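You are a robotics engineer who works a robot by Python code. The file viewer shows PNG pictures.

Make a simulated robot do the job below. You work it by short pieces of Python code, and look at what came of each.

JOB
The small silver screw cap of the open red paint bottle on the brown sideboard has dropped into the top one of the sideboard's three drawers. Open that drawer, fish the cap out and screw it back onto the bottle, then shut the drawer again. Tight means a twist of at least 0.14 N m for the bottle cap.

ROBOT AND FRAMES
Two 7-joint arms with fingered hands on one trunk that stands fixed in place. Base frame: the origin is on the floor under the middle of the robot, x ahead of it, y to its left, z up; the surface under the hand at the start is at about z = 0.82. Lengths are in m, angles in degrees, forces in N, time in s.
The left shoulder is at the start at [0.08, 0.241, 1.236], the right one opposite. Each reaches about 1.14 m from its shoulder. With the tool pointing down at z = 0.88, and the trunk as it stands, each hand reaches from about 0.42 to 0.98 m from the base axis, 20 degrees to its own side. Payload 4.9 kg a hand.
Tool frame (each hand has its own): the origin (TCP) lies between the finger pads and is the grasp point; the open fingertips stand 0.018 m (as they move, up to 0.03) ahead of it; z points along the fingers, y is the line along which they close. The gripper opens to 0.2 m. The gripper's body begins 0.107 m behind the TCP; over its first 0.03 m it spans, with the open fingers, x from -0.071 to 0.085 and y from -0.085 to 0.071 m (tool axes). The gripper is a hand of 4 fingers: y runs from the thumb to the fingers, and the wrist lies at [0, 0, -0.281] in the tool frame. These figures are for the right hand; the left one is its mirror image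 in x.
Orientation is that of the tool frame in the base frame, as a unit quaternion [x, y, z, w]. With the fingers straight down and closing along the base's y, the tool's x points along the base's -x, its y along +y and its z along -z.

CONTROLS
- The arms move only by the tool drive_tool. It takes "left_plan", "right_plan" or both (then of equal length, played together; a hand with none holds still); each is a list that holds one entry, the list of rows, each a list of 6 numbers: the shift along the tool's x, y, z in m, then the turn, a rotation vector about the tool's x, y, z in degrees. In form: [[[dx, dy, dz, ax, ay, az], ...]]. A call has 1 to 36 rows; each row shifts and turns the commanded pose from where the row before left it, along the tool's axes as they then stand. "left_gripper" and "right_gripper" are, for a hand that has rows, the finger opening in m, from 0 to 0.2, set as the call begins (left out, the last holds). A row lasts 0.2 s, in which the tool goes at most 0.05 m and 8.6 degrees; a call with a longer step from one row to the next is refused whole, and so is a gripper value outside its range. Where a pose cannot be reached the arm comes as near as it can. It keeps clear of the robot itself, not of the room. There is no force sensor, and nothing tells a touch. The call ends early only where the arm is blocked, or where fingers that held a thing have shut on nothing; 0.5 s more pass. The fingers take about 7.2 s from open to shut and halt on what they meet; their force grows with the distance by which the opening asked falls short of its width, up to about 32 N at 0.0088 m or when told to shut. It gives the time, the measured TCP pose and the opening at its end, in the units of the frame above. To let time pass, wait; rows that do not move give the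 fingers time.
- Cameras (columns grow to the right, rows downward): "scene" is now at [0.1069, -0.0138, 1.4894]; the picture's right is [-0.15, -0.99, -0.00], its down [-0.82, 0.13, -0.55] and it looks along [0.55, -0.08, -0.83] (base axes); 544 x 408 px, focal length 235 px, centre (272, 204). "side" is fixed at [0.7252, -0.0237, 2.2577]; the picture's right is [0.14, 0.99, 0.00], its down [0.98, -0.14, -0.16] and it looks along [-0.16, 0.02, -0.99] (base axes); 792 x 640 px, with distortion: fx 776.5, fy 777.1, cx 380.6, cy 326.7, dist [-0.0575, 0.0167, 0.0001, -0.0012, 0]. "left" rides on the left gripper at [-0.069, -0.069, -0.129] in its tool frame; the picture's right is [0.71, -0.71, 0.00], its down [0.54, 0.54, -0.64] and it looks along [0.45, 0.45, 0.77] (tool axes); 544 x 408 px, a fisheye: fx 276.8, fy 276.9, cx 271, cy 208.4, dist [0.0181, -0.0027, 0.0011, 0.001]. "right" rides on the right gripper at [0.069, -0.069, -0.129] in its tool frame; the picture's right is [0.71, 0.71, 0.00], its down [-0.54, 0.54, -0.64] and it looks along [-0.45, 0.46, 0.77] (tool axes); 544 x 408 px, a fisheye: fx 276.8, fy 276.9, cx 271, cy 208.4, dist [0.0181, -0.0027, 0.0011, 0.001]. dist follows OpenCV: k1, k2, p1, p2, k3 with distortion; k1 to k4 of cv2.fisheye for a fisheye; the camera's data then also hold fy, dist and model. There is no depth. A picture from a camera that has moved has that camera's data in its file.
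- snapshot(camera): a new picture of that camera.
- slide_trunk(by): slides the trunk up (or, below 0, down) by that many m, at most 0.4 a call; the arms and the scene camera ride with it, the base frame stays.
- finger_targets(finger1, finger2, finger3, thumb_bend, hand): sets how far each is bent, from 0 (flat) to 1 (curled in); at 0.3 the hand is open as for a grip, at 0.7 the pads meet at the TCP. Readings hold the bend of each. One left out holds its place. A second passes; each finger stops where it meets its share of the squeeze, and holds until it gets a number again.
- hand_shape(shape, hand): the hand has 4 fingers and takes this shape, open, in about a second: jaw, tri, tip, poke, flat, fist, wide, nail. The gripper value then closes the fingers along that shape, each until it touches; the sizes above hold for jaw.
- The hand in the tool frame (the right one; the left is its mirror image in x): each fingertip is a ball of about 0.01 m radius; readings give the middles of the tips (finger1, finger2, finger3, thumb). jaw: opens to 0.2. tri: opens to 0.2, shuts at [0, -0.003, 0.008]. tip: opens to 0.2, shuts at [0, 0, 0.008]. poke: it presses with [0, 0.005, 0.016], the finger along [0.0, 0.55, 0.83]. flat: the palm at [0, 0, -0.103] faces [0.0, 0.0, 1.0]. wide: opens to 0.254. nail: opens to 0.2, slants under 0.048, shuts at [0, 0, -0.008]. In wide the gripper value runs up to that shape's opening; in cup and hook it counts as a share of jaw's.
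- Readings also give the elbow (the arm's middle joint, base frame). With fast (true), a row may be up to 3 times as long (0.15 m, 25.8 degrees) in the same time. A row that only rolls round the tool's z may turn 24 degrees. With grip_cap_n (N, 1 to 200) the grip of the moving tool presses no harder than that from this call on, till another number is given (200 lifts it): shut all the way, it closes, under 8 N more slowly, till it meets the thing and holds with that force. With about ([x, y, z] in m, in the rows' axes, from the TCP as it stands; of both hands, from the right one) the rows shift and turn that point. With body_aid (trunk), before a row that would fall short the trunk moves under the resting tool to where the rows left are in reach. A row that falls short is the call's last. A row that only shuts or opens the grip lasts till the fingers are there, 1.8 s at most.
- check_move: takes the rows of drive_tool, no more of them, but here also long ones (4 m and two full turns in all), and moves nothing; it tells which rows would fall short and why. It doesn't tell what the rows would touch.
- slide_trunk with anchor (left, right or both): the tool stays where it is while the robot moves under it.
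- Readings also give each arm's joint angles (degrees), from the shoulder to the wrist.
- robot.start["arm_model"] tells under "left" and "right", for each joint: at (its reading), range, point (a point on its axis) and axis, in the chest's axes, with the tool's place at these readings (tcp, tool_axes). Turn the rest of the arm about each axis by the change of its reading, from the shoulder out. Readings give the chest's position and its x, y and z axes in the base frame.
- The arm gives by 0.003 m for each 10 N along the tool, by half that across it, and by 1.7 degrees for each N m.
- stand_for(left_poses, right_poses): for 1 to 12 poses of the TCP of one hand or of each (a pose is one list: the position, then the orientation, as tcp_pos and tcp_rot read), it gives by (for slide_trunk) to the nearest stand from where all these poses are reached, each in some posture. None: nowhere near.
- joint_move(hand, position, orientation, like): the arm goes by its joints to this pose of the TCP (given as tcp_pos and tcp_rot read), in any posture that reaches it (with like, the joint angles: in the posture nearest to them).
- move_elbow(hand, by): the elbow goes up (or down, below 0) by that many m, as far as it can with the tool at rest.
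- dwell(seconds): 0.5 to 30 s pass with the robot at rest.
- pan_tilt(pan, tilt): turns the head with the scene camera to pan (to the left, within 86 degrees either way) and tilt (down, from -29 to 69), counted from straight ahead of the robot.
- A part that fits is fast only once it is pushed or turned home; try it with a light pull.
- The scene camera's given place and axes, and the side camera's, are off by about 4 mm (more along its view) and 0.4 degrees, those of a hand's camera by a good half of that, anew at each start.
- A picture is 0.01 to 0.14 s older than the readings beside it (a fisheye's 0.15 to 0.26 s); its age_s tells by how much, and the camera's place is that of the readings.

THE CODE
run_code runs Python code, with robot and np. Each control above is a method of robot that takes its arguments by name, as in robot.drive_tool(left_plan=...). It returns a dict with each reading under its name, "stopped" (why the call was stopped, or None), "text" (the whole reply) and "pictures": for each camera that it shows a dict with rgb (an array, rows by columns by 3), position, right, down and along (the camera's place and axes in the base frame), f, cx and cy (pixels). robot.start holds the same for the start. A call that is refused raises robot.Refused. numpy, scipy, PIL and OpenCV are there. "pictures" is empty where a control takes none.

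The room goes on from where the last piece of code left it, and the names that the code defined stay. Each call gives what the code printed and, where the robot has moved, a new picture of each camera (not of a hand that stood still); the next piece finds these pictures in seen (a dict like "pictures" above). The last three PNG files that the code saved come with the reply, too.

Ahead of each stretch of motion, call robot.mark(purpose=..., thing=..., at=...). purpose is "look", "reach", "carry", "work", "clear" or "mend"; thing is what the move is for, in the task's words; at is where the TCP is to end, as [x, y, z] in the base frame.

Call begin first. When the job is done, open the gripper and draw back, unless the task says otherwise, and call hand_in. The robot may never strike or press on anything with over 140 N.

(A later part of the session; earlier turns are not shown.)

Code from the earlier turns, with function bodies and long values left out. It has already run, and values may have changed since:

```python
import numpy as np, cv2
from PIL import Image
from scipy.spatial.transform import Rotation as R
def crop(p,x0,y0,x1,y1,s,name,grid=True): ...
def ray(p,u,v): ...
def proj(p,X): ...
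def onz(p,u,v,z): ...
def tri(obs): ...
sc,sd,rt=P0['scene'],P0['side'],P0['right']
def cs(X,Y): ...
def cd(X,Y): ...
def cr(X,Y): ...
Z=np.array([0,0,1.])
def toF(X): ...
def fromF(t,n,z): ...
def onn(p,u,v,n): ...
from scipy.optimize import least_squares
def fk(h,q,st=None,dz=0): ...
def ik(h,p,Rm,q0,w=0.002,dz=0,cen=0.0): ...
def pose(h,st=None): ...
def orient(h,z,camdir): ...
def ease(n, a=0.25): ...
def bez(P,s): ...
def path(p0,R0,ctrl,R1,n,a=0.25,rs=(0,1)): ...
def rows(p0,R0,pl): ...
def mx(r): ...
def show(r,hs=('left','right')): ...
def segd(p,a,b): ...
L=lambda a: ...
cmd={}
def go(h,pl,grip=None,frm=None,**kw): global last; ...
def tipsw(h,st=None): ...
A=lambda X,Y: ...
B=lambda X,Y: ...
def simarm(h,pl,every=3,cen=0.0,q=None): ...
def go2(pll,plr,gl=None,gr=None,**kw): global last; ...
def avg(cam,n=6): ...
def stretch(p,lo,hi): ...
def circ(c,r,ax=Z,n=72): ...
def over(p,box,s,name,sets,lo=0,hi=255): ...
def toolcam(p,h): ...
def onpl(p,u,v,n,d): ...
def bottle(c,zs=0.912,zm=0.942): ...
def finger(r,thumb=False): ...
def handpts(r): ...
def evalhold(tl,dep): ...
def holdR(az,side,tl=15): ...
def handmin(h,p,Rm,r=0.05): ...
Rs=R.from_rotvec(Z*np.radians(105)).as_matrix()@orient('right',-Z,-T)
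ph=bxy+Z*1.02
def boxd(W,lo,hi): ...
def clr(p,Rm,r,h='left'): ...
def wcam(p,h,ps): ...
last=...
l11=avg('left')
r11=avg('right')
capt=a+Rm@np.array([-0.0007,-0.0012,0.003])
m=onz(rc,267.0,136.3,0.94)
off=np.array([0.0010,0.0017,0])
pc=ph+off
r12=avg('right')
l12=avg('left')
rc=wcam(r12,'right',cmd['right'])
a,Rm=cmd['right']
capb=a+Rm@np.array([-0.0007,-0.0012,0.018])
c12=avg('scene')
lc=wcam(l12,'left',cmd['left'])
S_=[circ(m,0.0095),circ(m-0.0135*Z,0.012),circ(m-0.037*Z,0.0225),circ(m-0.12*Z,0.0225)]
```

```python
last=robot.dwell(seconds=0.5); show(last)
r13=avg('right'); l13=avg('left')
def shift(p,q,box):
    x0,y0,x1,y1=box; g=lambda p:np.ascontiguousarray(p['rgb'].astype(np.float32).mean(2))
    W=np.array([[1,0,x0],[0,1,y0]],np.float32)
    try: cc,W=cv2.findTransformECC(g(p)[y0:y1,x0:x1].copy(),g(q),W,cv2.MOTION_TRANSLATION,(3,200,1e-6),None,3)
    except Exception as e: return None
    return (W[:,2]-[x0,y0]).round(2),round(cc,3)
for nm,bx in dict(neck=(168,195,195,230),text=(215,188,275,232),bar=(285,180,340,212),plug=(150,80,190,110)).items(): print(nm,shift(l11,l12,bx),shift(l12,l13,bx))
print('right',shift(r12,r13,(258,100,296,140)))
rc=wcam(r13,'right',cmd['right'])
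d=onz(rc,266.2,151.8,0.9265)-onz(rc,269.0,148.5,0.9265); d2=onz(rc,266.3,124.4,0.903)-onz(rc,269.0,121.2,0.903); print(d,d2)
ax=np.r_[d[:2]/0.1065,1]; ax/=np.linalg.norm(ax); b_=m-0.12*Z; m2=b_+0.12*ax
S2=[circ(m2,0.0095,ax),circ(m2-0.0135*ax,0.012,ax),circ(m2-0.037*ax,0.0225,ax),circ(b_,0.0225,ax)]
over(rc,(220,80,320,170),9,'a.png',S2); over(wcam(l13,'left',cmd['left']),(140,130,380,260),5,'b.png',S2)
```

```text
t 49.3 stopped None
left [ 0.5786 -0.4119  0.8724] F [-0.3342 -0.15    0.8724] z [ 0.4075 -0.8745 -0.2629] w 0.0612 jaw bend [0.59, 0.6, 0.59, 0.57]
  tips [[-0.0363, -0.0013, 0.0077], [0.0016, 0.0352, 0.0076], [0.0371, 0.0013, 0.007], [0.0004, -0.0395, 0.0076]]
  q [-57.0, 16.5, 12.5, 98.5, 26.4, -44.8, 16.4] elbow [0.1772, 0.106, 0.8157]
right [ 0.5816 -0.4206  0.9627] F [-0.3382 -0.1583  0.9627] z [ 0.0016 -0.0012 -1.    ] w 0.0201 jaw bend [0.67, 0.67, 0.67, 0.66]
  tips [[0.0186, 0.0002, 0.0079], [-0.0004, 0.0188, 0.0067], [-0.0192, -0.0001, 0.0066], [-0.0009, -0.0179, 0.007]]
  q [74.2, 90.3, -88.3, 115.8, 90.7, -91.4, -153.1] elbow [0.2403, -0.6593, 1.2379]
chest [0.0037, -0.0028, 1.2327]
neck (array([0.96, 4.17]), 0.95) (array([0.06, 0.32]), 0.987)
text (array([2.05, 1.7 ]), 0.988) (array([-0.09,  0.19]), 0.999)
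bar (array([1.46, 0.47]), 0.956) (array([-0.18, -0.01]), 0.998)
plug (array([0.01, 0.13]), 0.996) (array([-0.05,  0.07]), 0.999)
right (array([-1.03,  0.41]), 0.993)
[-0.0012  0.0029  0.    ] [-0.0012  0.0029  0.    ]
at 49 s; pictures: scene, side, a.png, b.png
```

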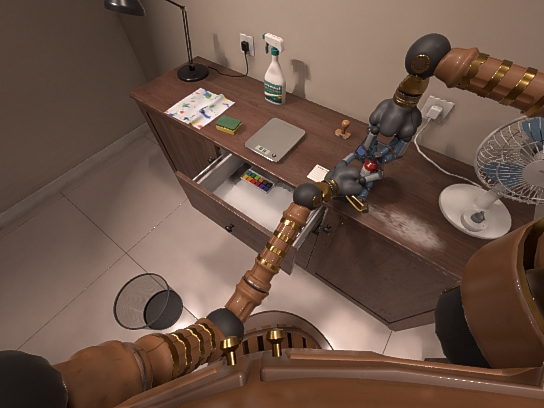

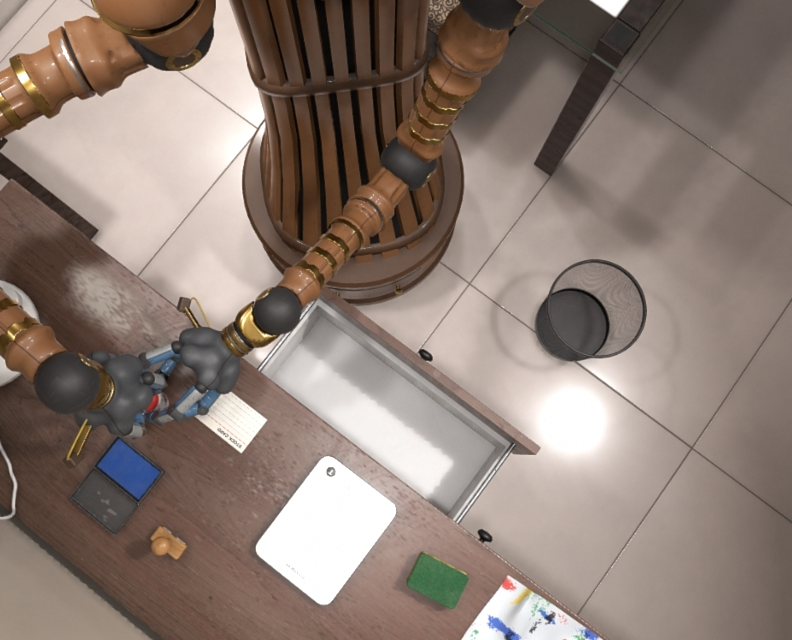

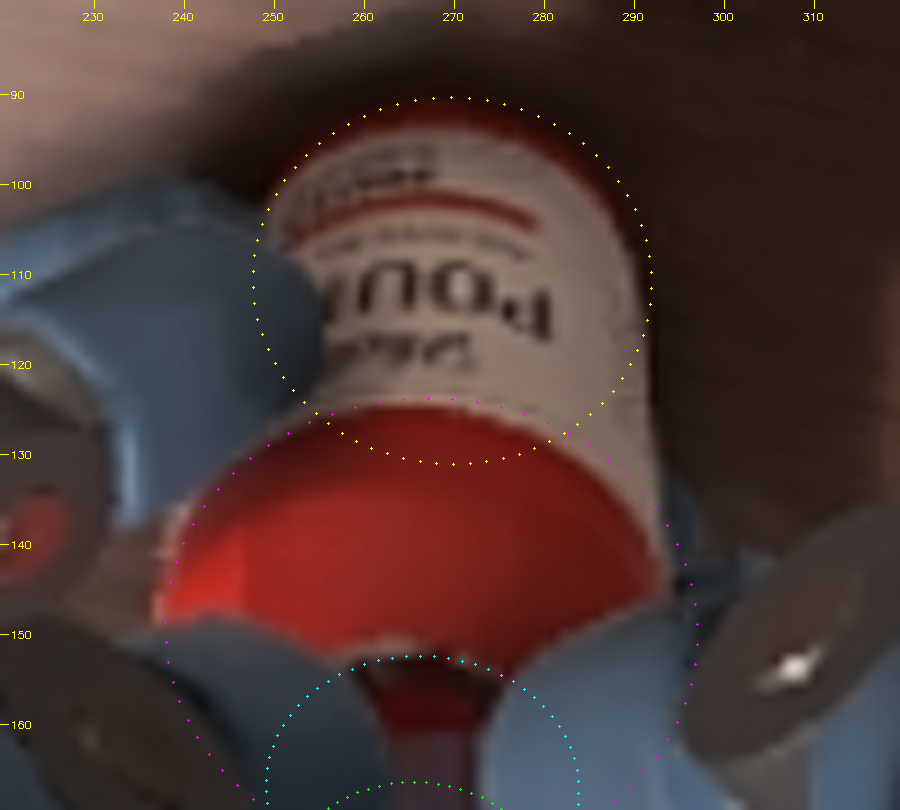

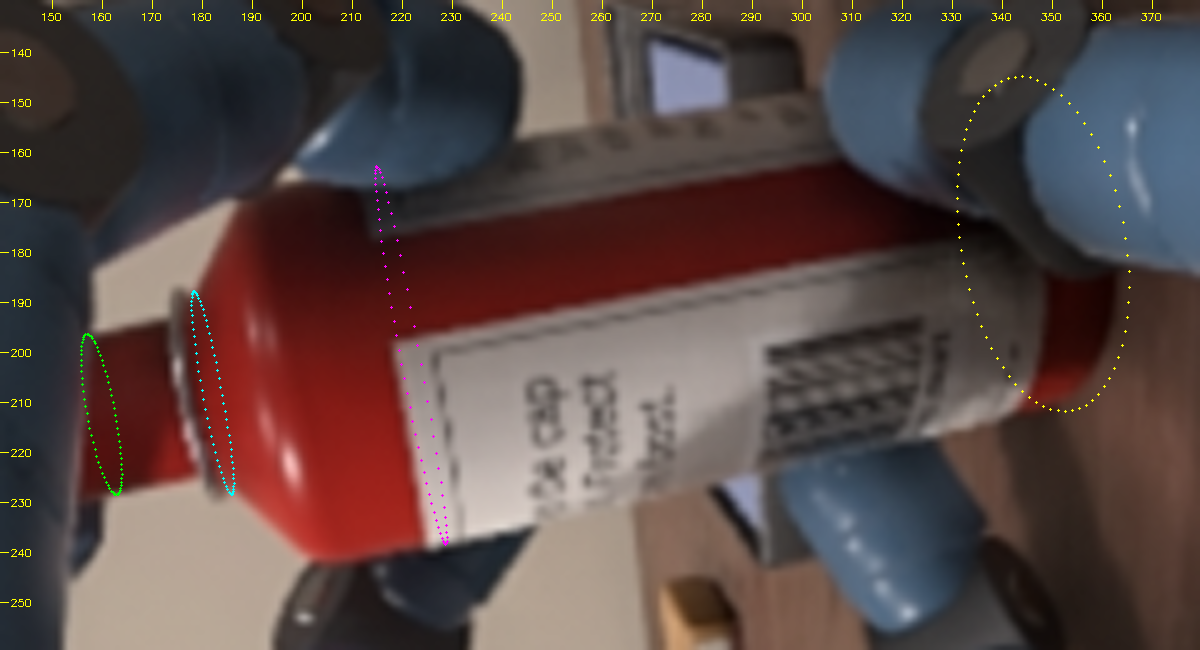

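```python
axb=np.array([np.cos(np.radians(105))*np.radians(1.1),np.sin(np.radians(105))*np.radians(1.1),1]); axb/=np.linalg.norm(axb)
Rs2=R.from_rotvec(np.cross(Z,axb)).as_matrix()@Rs
pc1=pc+np.array([-0.0009,0.0038,0])+0.018*(axb-Z); pc2=pc1-0.009*axb
robot.mark(purpose='carry',thing='silver screw cap',at=L(pc2))
pl=path(pc,Rs,[pc1],Rs2,2,a=0)+path(pc1,Rs2,[pc2],Rs2,5,a=0.4)+[(pc2,Rs2)]
go('right',pl)
def look(tag=''):
    r=avg('right',4); l=avg('left',4)
    over(toolcam(r,'right'),(220,105,320,215),8,'a.png',[circ([-0.0007,-0.0012,0.003],0.012),circ([-0.0007,-0.0012,0.018],0.012)],0,200)
    crop(stretch(l,0,200),110,130,290,280,6,'b.png'); return r,l
r14,l14=look()
for nm,bx in dict(text=(215,188,275,232),bar=(285,180,340,212),plug=(150,80,190,110)).items(): print(nm,shift(l13,l14,bx))
```

```text
t 51.2 stopped None
right [ 0.581  -0.4173  0.9549] F [-0.3363 -0.1555  0.9549] z [ 0.0041 -0.0209 -0.9998] w 0.0201 jaw bend [0.67, 0.67, 0.67, 0.66]
  tips [[0.0191, 0.0005, 0.0073], [-0.0004, 0.0188, 0.0067], [-0.0192, -0.0001, 0.0066], [-0.0009, -0.0179, 0.007]]
  q [73.6, 90.1, -89.8, 116.6, 88.9, -90.7, -151.8] elbow [0.2469, -0.6585, 1.2366]
chest [0.0042, -0.0028, 1.236]
  err [-0.0006 -0.0005  0.0029] [-0.1329  0.0476 -0.0078]
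text (array([-0.33, -0.11]), 0.997)
bar (array([-0.5 , -0.13]), 0.995)
plug (array([-0.09,  0.07]), 0.997)
at 51 s; pictures: scene, right, side, a.png, b.png
```

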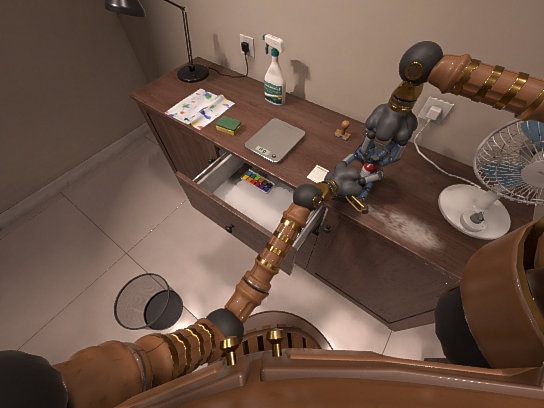

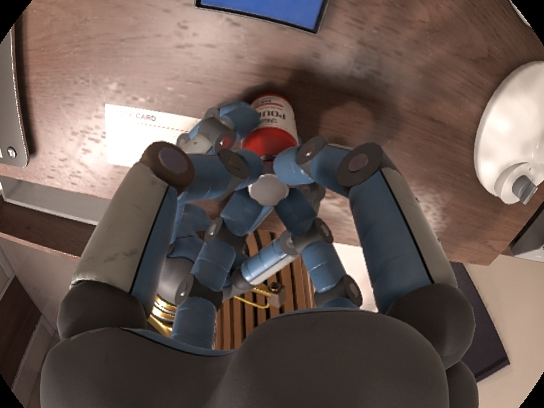

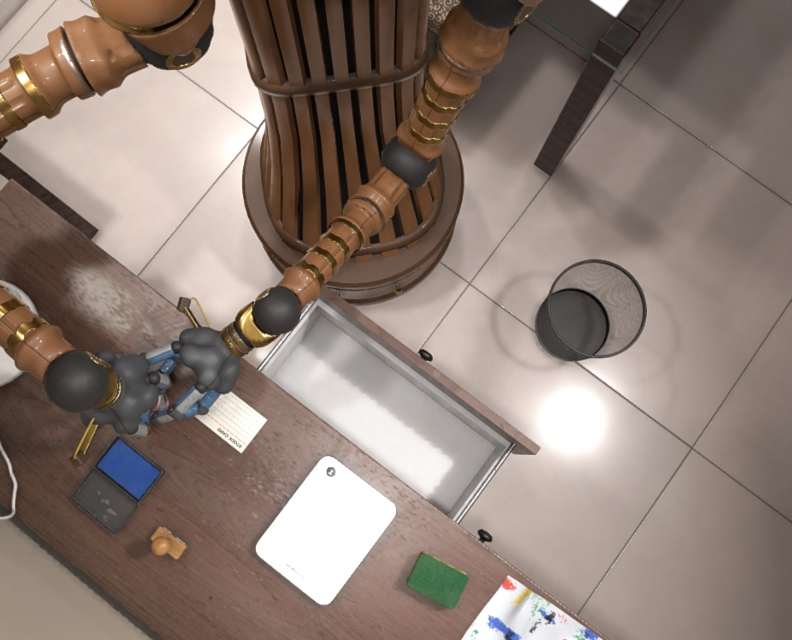

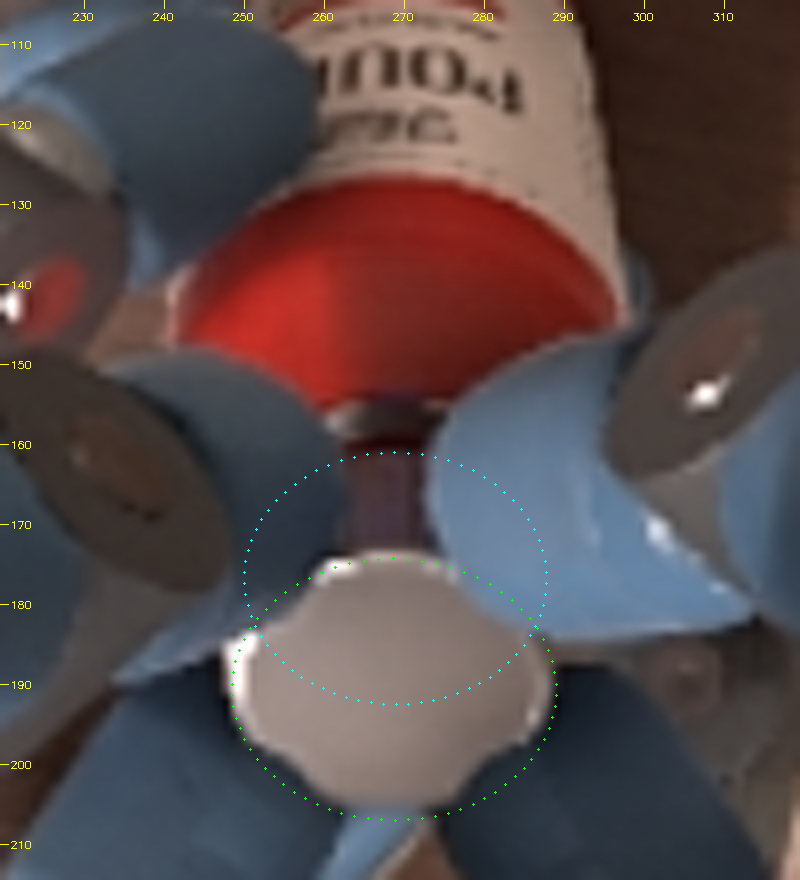

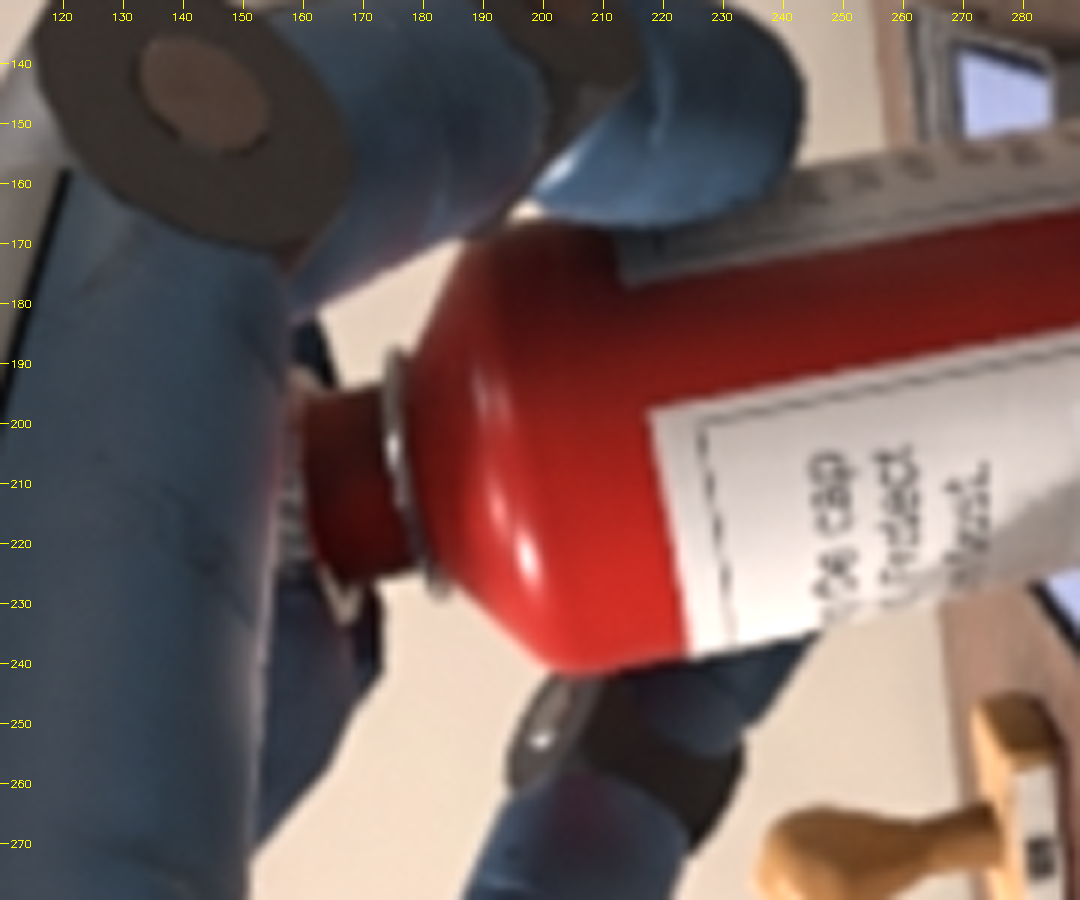

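```python
pc3=pc2-0.0065*axb
robot.mark(purpose='carry',thing='silver screw cap',at=L(pc3))
go('right',path(pc2,Rs2,[pc3],Rs2,4,a=0.4)+[(pc3,Rs2)])
r15,l15=look()
for nm,bx in dict(text=(215,188,275,232),bar=(285,180,340,212),plug=(150,80,190,110)).items(): print(nm,shift(l14,l15,bx))
```

```text
t 52.3 stopped None
right [ 0.5808 -0.4164  0.9517] F [-0.3358 -0.1548  0.9517] z [ 0.0057 -0.0221 -0.9997] w 0.0203 jaw bend [0.67, 0.67, 0.67, 0.66]
  tips [[0.0191, 0.0005, 0.0073], [-0.0004, 0.0188, 0.0067], [-0.0192, -0.0001, 0.0066], [-0.0009, -0.0179, 0.007]]
  q [73.6, 89.9, -90.0, 116.6, 88.5, -90.6, -151.8] elbow [0.2448, -0.6596, 1.2354]
chest [0.0028, -0.0037, 1.2363]
  err [-0.0008  0.0006  0.0062] [-0.2028 -0.0432 -0.0072]
text (array([-0.33,  0.38]), 0.995)
bar (array([-0.01,  0.19]), 0.994)
plug (array([-0.31,  0.06]), 0.997)
at 52 s; pictures: scene, side, a.png, b.png
```

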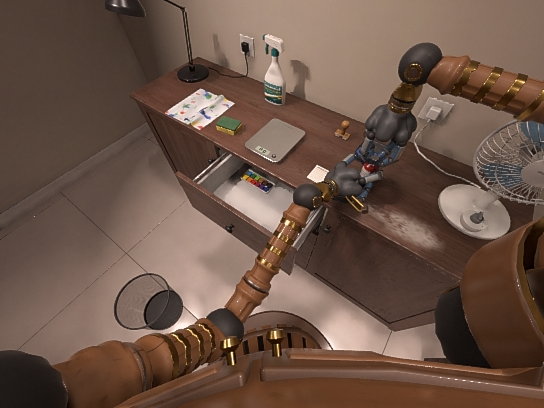

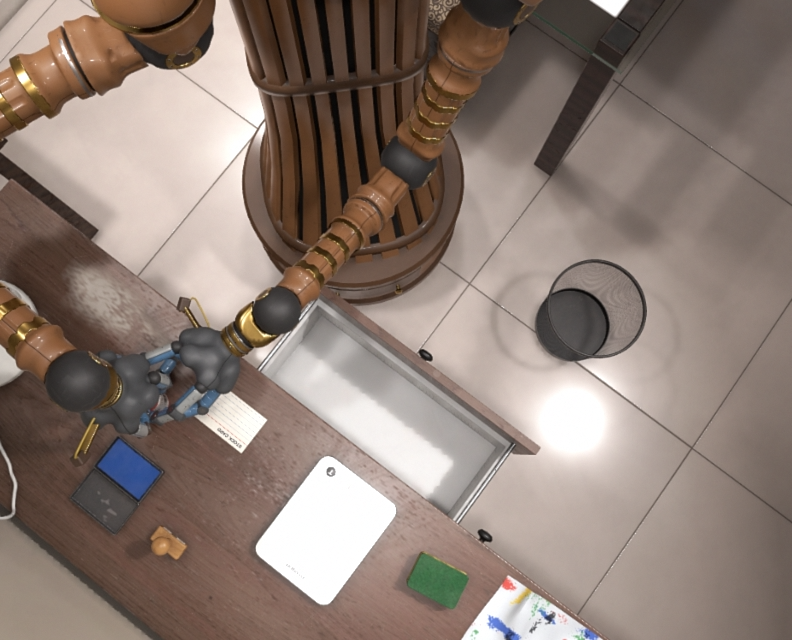

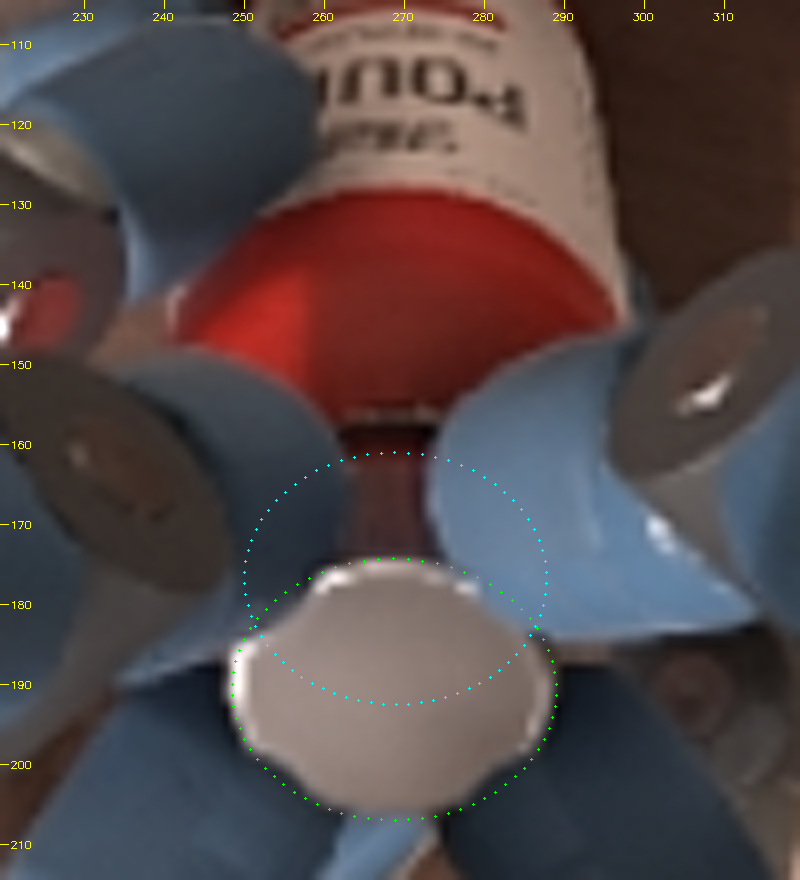

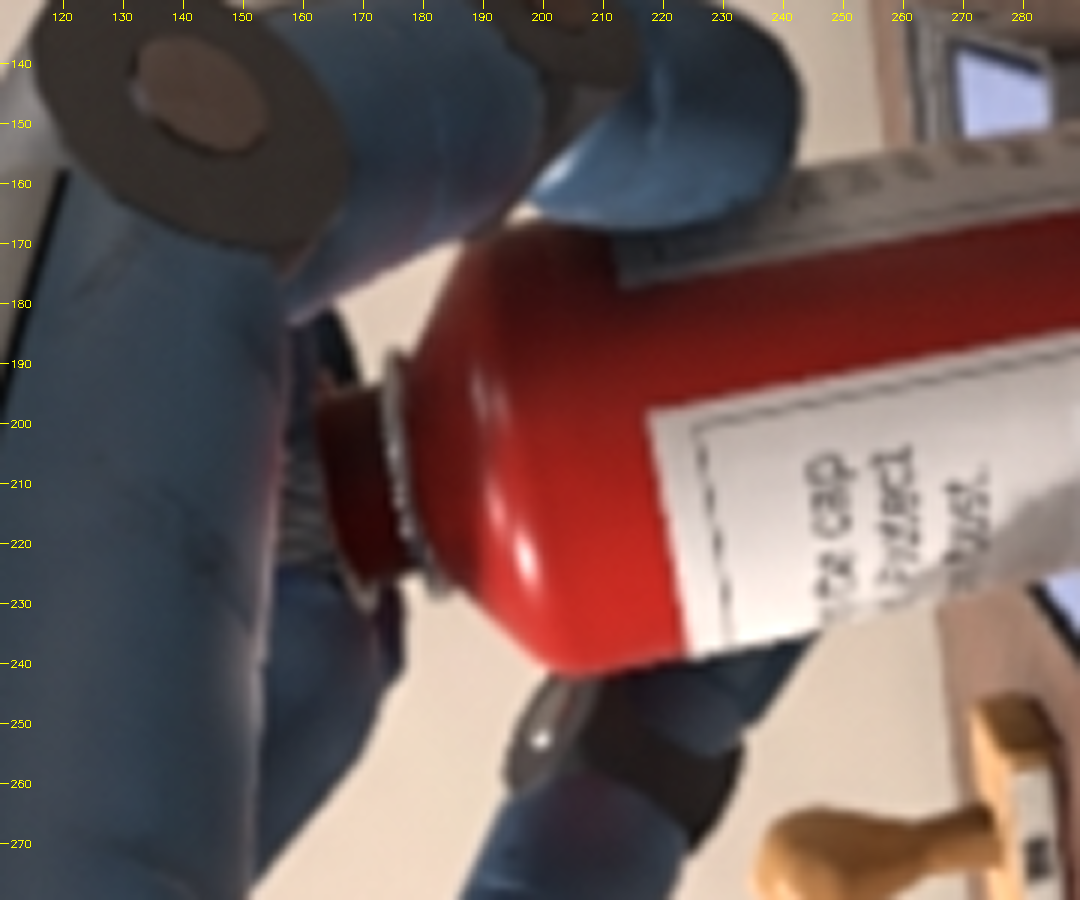

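```python
def screw(deg,dz,n,grip=None,a=0.2,**kw):
    p,Rm=cmd['right']; s=ease(n,a)
    pl=[(p+Rm[:,2]*dz*x,Rm@R.from_rotvec([0,0,np.radians(deg*x)]).as_matrix()) for x in s]
    print(mx(rows(p,Rm,pl))); go('right',pl,grip,**kw)
robot.mark(purpose='work',thing='silver screw cap on the red paint bottle',at=L(pc3))
screw(180,0.0,15)
r16,l16=look(); show(last,('left',))
for nm,bx in dict(text=(215,188,275,232),bar=(285,180,340,212),plug=(150,80,190,110)).items(): print(nm,shift(l15,l16,bx))
```

```text
(np.float64(0.0), np.float64(15.0))
t 55.8 stopped None
right [ 0.5809 -0.4178  0.9497] F [-0.3367 -0.1558  0.9497] z [ 0.0058 -0.0221 -0.9997] w 0.0207 jaw bend [0.67, 0.67, 0.67, 0.66]
  tips [[0.0191, 0.0005, 0.0073], [-0.0004, 0.0188, 0.0067], [-0.0178, -0.0007, 0.0076], [-0.0009, -0.0179, 0.007]]
  q [73.6, 86.9, -88.1, 116.7, 86.7, -93.8, 27.8] elbow [0.2448, -0.6602, 1.2121]
chest [0.0033, -0.0039, 1.236]
  err [-0.0007 -0.0008  0.0042] [-0.2031 -0.0401  0.3142]
t 55.8 stopped None
left [ 0.5786 -0.4121  0.8721] F [-0.3343 -0.1502  0.8721] z [ 0.4054 -0.8742 -0.2673] w 0.0626 jaw bend [0.59, 0.6, 0.59, 0.57]
  tips [[-0.0363, -0.0013, 0.0077], [0.0017, 0.0375, 0.0068], [0.0371, 0.0013, 0.007], [0.0004, -0.0395, 0.0076]]
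  q [-57.0, 16.5, 12.5, 98.2, 26.5, -44.7, 16.3] elbow [0.1764, 0.1078, 0.8196]
chest [0.0033, -0.0039, 1.236]
text (array([0.02, 0.39]), 0.996)
bar (array([0.18, 0.24]), 0.995)
plug (array([-0.36,  0.16]), 0.998)
at 56 s; pictures: scene, right, side, a.png, b.png
```

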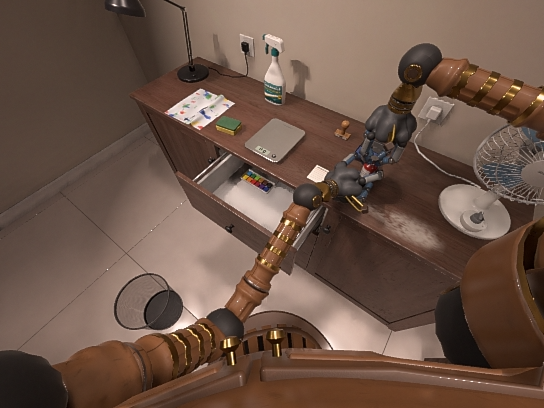

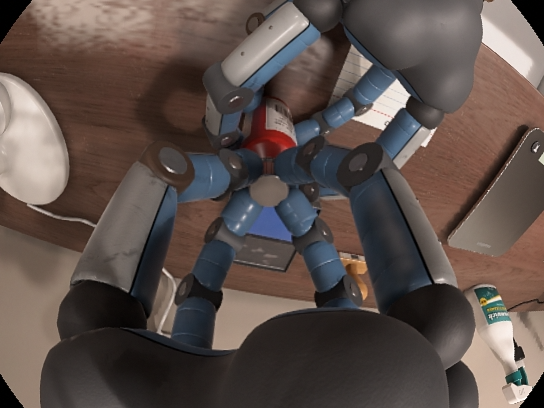

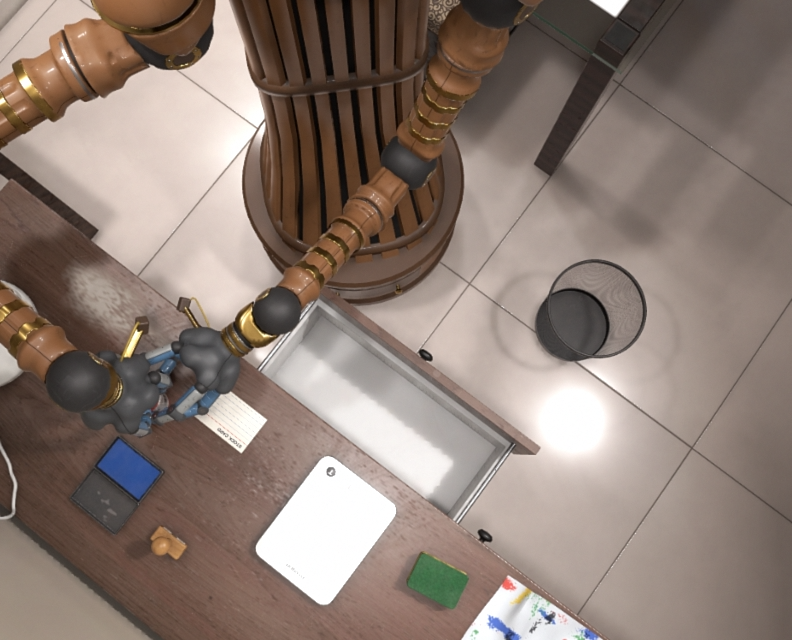

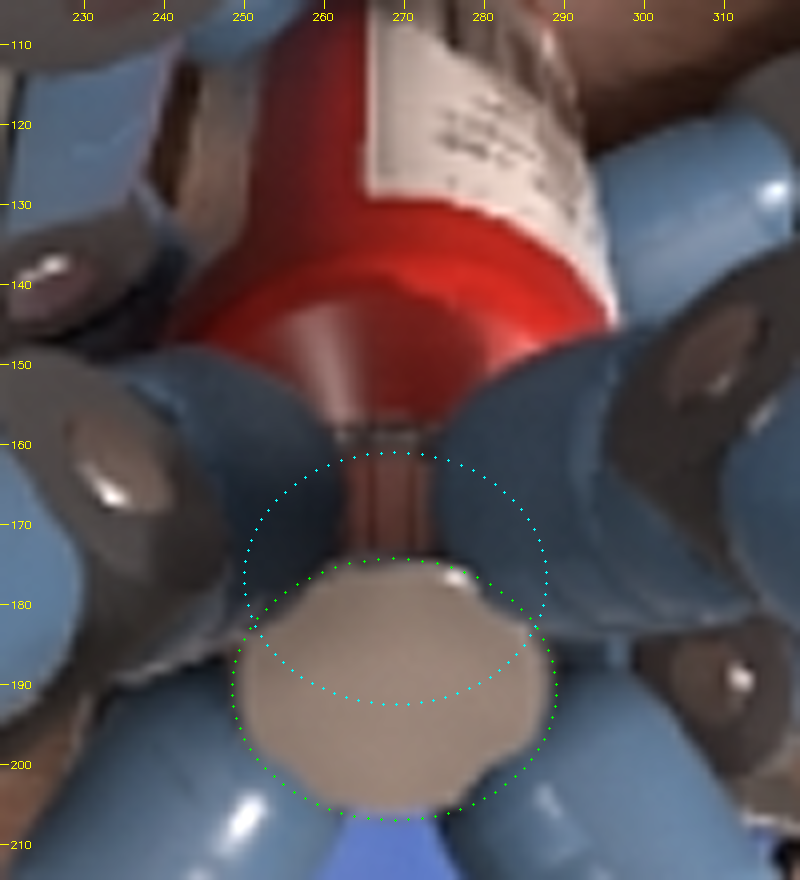

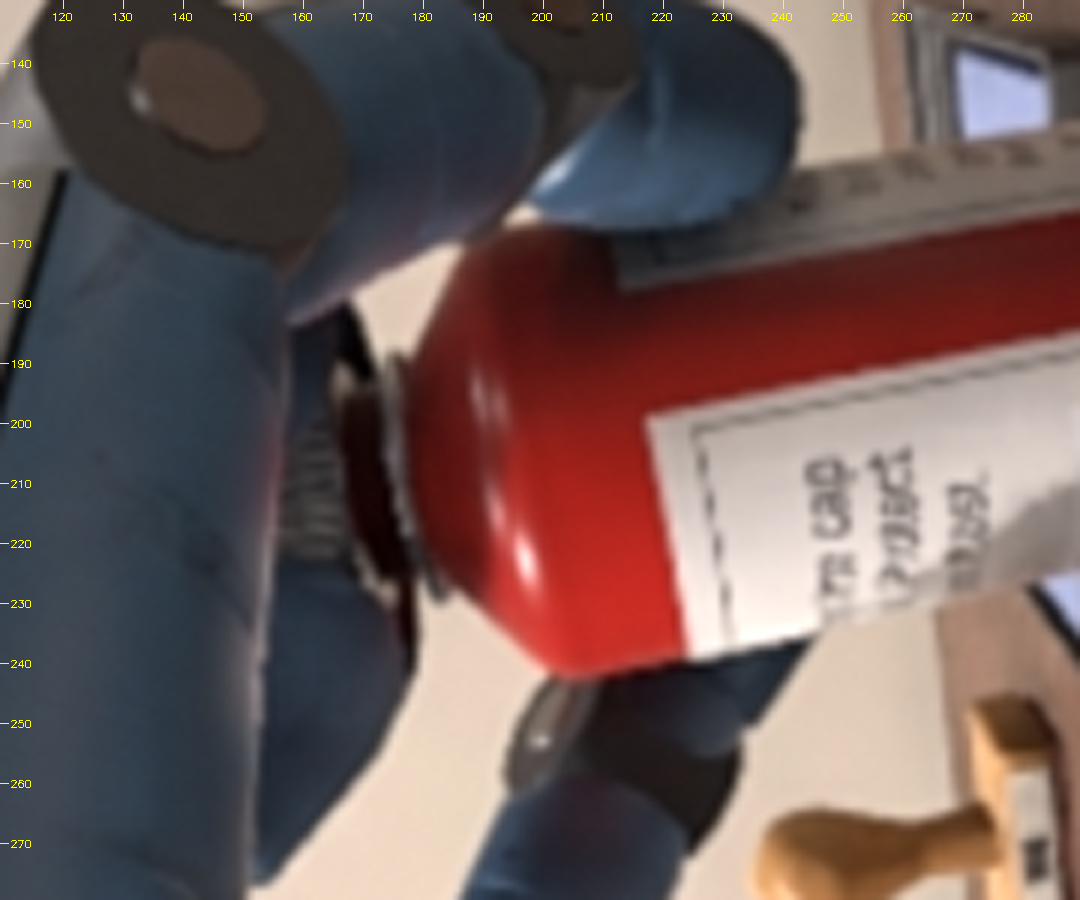

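```python
robot.mark(purpose='work',thing='silver screw cap on the red paint bottle',at=L(pc3-0.0008*axb))
screw(136,0.0008,13)
r17,l17=look(); show(last,('left',))
for nm,bx in dict(text=(215,188,275,232),bar=(285,180,340,212),plug=(150,80,190,110)).items(): print(nm,shift(l16,l17,bx))
```

```text
(np.float64(0.0001), np.float64(13.0))
t 58.9 stopped None
right [ 0.5815 -0.417   0.947 ] F [-0.3357 -0.1557  0.947 ] z [ 0.0077 -0.0249 -0.9997] w 0.0203 jaw bend [0.68, 0.67, 0.66, 0.66]
  tips [[0.0161, -0.0058, 0.0058], [0.0052, 0.0193, 0.0069], [-0.0199, 0.0022, 0.0074], [-0.0001, -0.0168, 0.0077]]
  q [73.3, 82.6, -85.5, 116.7, 84.0, -98.0, 163.1] elbow [0.247, -0.6506, 1.1828]
chest [0.0033, -0.0039, 1.2365]
  err [-0.0001 -0.      0.0023] [-0.3689 -0.1423  0.7102]
t 58.9 stopped None
left [ 0.5766 -0.4135  0.8737] F [-0.3367 -0.1497  0.8737] z [ 0.3998 -0.8777 -0.2642] w 0.0621 jaw bend [0.6, 0.59, 0.59, 0.57]
  tips [[-0.0363, -0.0013, 0.0077], [0.0009, 0.0372, 0.0073], [0.0371, 0.0013, 0.007], [0.0005, -0.0387, 0.0054]]
  q [-56.7, 16.5, 12.3, 98.1, 27.3, -44.9, 15.4] elbow [0.1791, 0.1049, 0.8179]
chest [0.0033, -0.0039, 1.2365]
text (array([0.16, 1.85]), 0.989)
bar (array([-0.33,  1.67]), 0.979)
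plug (array([0.25, 2.58]), 0.994)
at 59 s; pictures: scene, right, side, a.png, b.png
```

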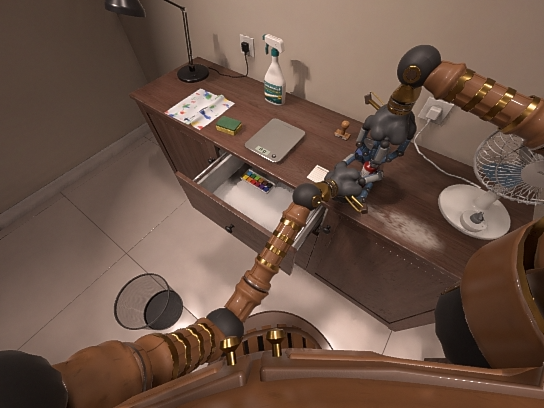

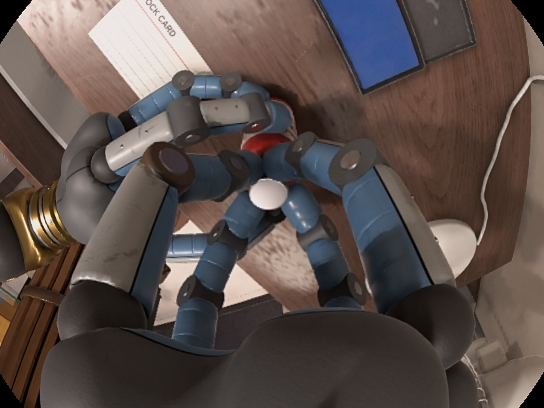

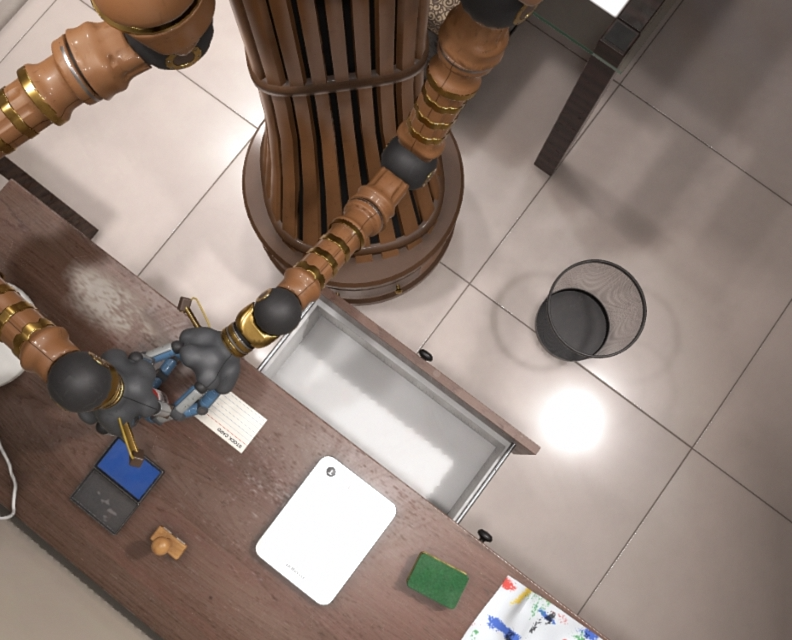

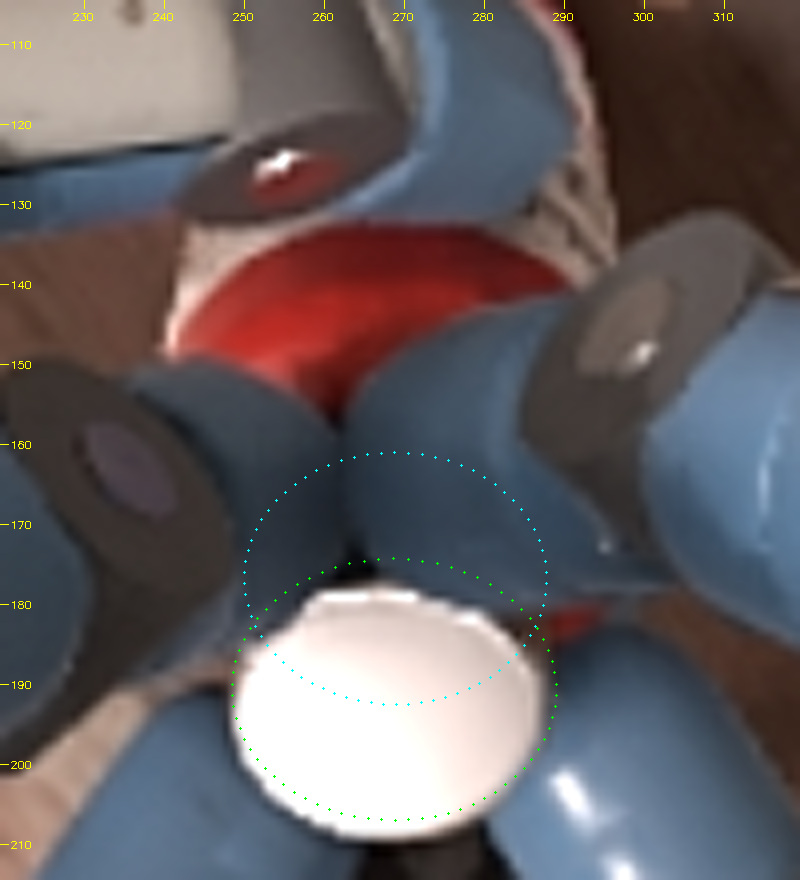

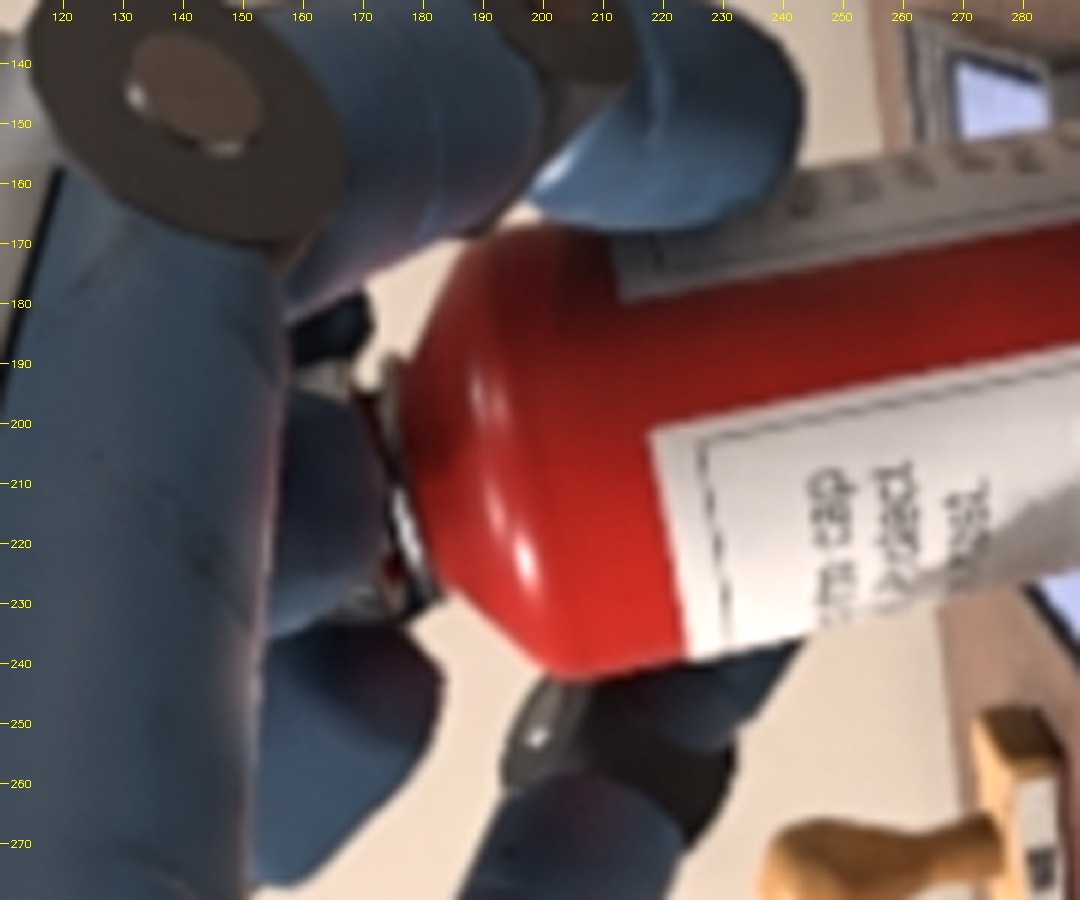

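```python
lc=wcam(l16,'left',cmd['left']); tcpL=cmd['left'][0]
feats=dict(plug=((150,80,190,110),'wall'),cable=((235,78,256,100),'wall'),pad=((258,126,300,146),0.83),stamp=((232,248,292,292),0.84),card=((365,262,400,300),0.82),wood=((270,20,400,100),0.82),wood2=((420,20,500,100),0.82))
def twist(pa_,pb_):
    obs=[]
    for nm,(bx,z) in feats.items():
        s=shift(pa_,pb_,bx); u,v=(bx[0]+bx[2])/2,(bx[1]+bx[3])/2
        X=onn(lc,u,v,-0.42) if z=='wall' else onz(lc,u,v,z)
        if nm=='stamp': X=onz(sd,165,543,0.85)
        if nm=='pad': X=onz(sd,110,470,0.83)
        print(nm,s,X.round(2))
        if s and s[1]>0.97: obs.append((X,s[0]))
    def f(x):
        Rr=R.from_rotvec(x[:3]).as_matrix(); q=dict(lc); q['position']=tcpL+Rr@(lc['position']-tcpL)+x[3:]
        for k in ('right','down','along'): q[k]=Rr@lc[k]
        return np.r_[np.concatenate([(proj(q,X)-proj(lc,X))[0]-s for X,s in obs])/0.2,x[3:]/0.001]
    x=least_squares(f,np.zeros(6),x_scale=0.001).x; print('rot',np.degrees(x[:3]),'shift',x[3:],'Nm',np.degrees(x[2])/1.7)
twist(l13,l17)
ims=[cv2.resize(stretch(l,0,170)[180:245,150:195].astype(np.uint8),None,fx=10,fy=10,interpolation=cv2.INTER_CUBIC) for l in (l15,l16,l17)]
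Image.fromarray(np.hstack(ims)).save('a.png')
print(robot.check_move(right_plan=[[[0,0,0,0,0,4]]*12])['text'])
```

```text
plug (array([-0.51,  2.73]), 0.993) [ 0.71 -0.67  0.95]
cable (array([-0.86,  2.27]), 0.967) [ 0.71 -0.66  0.84]
pad (array([-0.54,  2.12]), 0.992) [ 0.69 -0.52  0.83]
stamp (array([-0.26,  1.95]), 0.975) [ 0.83 -0.42  0.85]
card (array([0.17, 1.29]), 0.927) [ 0.59 -0.35  0.82]
wood (array([-0.74,  2.76]), 0.976) [ 0.53 -0.48  0.82]
wood2 (array([-2.49, -0.22]), 0.995) [ 0.47 -0.4   0.82]
rot [ 0.2711  0.3966 -0.7488] shift [-0.0012  0.0004  0.0008] Nm -0.4404451096579105
right hand would fall short: row 5, 6, 7, 8, 9, 10, 11, 12 (row 5: joint 6, 7 at its end (1 is at the shoulder); short by 0.001 m and 4.0 degrees; another posture of the arm reaches the last pose; with body_aid the robot looks for a place from which the rows are in reach)
right fingertips at the last pose, as now bent (base frame): [[0.59, -0.431, 0.942], [0.563, -0.425, 0.941], [0.575, -0.397, 0.939], [0.598, -0.413, 0.941]]
at 59 s; pictures: scene, side, a.png
```

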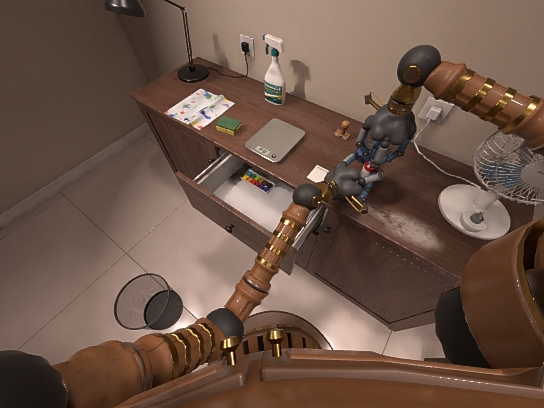

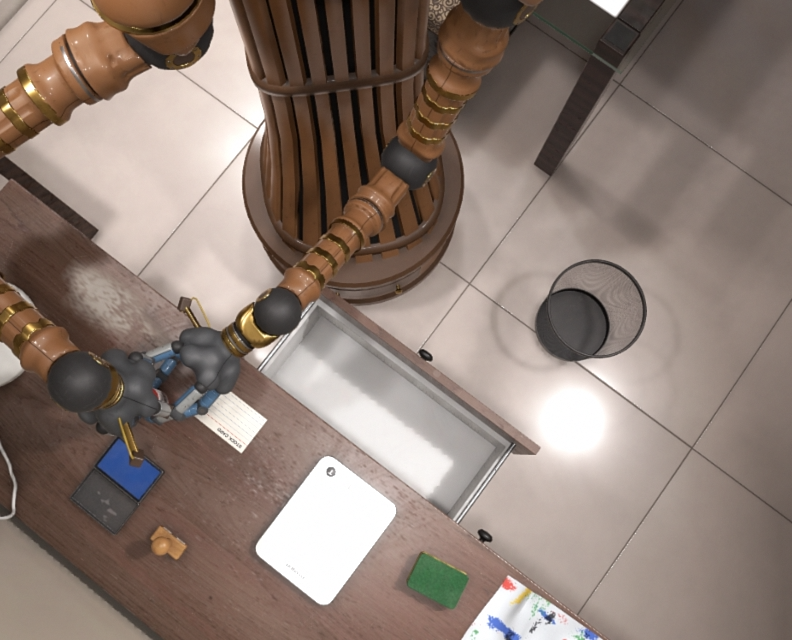

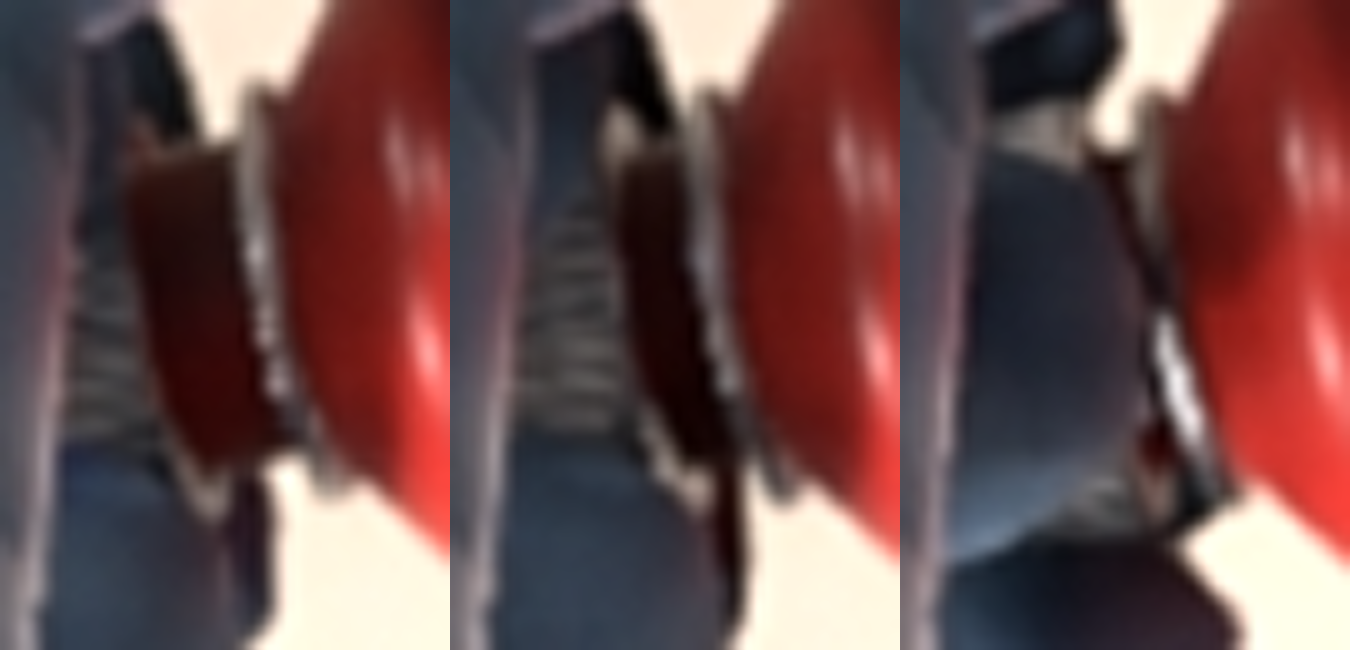

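```python
robot.mark(purpose='work',thing='silver screw cap on the red paint bottle',at=L(cmd['right'][0]))
screw(12,0.0,5,a=0.3)
r18,l18=look(); show(last,('left',)); st18=last
for nm,bx in dict(text=(215,188,275,232),bar=(285,180,340,212),plug=(150,80,190,110)).items(): print(nm,shift(l17,l18,bx))
twist(l13,l18)
ims=[cv2.resize(stretch(l,0,170)[180:245,150:195].astype(np.uint8),None,fx=10,fy=10,interpolation=cv2.INTER_CUBIC) for l in (l17,l18)]
Image.fromarray(np.hstack(ims)).save('c.png')
```

```text
(np.float64(0.0), np.float64(3.27))
t 60.4 stopped None
right [ 0.5776 -0.4156  0.9493] F [-0.3375 -0.1519  0.9493] z [ 0.0064 -0.0219 -0.9997] w 0.0189 jaw bend [0.74, 0.73, 0.71, 0.66]
  tips [[0.0032, 0.0165, -0.0018], [-0.0127, 0.0056, -0.0002], [-0.011, -0.009, 0.0034], [0.0, -0.0179, 0.0082]]
  q [71.4, 69.5, -75.7, 117.0, 75.7, -111.8, 173.3] elbow [0.2529, -0.6268, 1.0905]
chest [0.0041, -0.0038, 1.2369]
  err [-0.004   0.0014  0.0046] [-0.192  -0.0828 -0.1258]
t 60.4 stopped None
left [ 0.5813 -0.4143  0.8722] F [-0.3339 -0.1536  0.8722] z [ 0.4087 -0.8703 -0.2747] w 0.062 jaw bend [0.59, 0.59, 0.6, 0.57]
  tips [[-0.0385, 0.0003, 0.0067], [0.0017, 0.0374, 0.0079], [0.0371, 0.0013, 0.007], [0.0003, -0.0383, 0.0061]]
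  q [-57.0, 16.8, 12.5, 97.8, 26.0, -45.0, 16.7] elbow [0.1755, 0.1035, 0.818]
chest [0.0041, -0.0038, 1.2369]
text (array([-2.46, -2.26]), 0.989)
bar (array([-1.52, -1.41]), 0.965)
plug (array([-2.61, -3.16]), 0.993)
plug (array([-3.15, -0.39]), 0.994) [ 0.71 -0.67  0.95]
cable (array([-2.54, -0.74]), 0.955) [ 0.71 -0.66  0.84]
pad (array([-2.09, -0.63]), 0.988) [ 0.69 -0.52  0.83]
stamp (array([-1.84,  0.36]), 0.992) [ 0.83 -0.42  0.85]
card (array([ 0.08, -0.23]), 0.989) [ 0.59 -0.35  0.82]
wood (array([-0.31,  3.81]), 0.925) [ 0.53 -0.48  0.82]
wood2 (array([3.27, 1.83]), 0.991) [ 0.47 -0.4   0.82]
rot [0.5938 0.6735 0.2709] shift [ 0.0006 -0.0007 -0.    ] Nm 0.15932506858779416
at 60 s; pictures: scene, right, side, a.png, b.png, c.png
```

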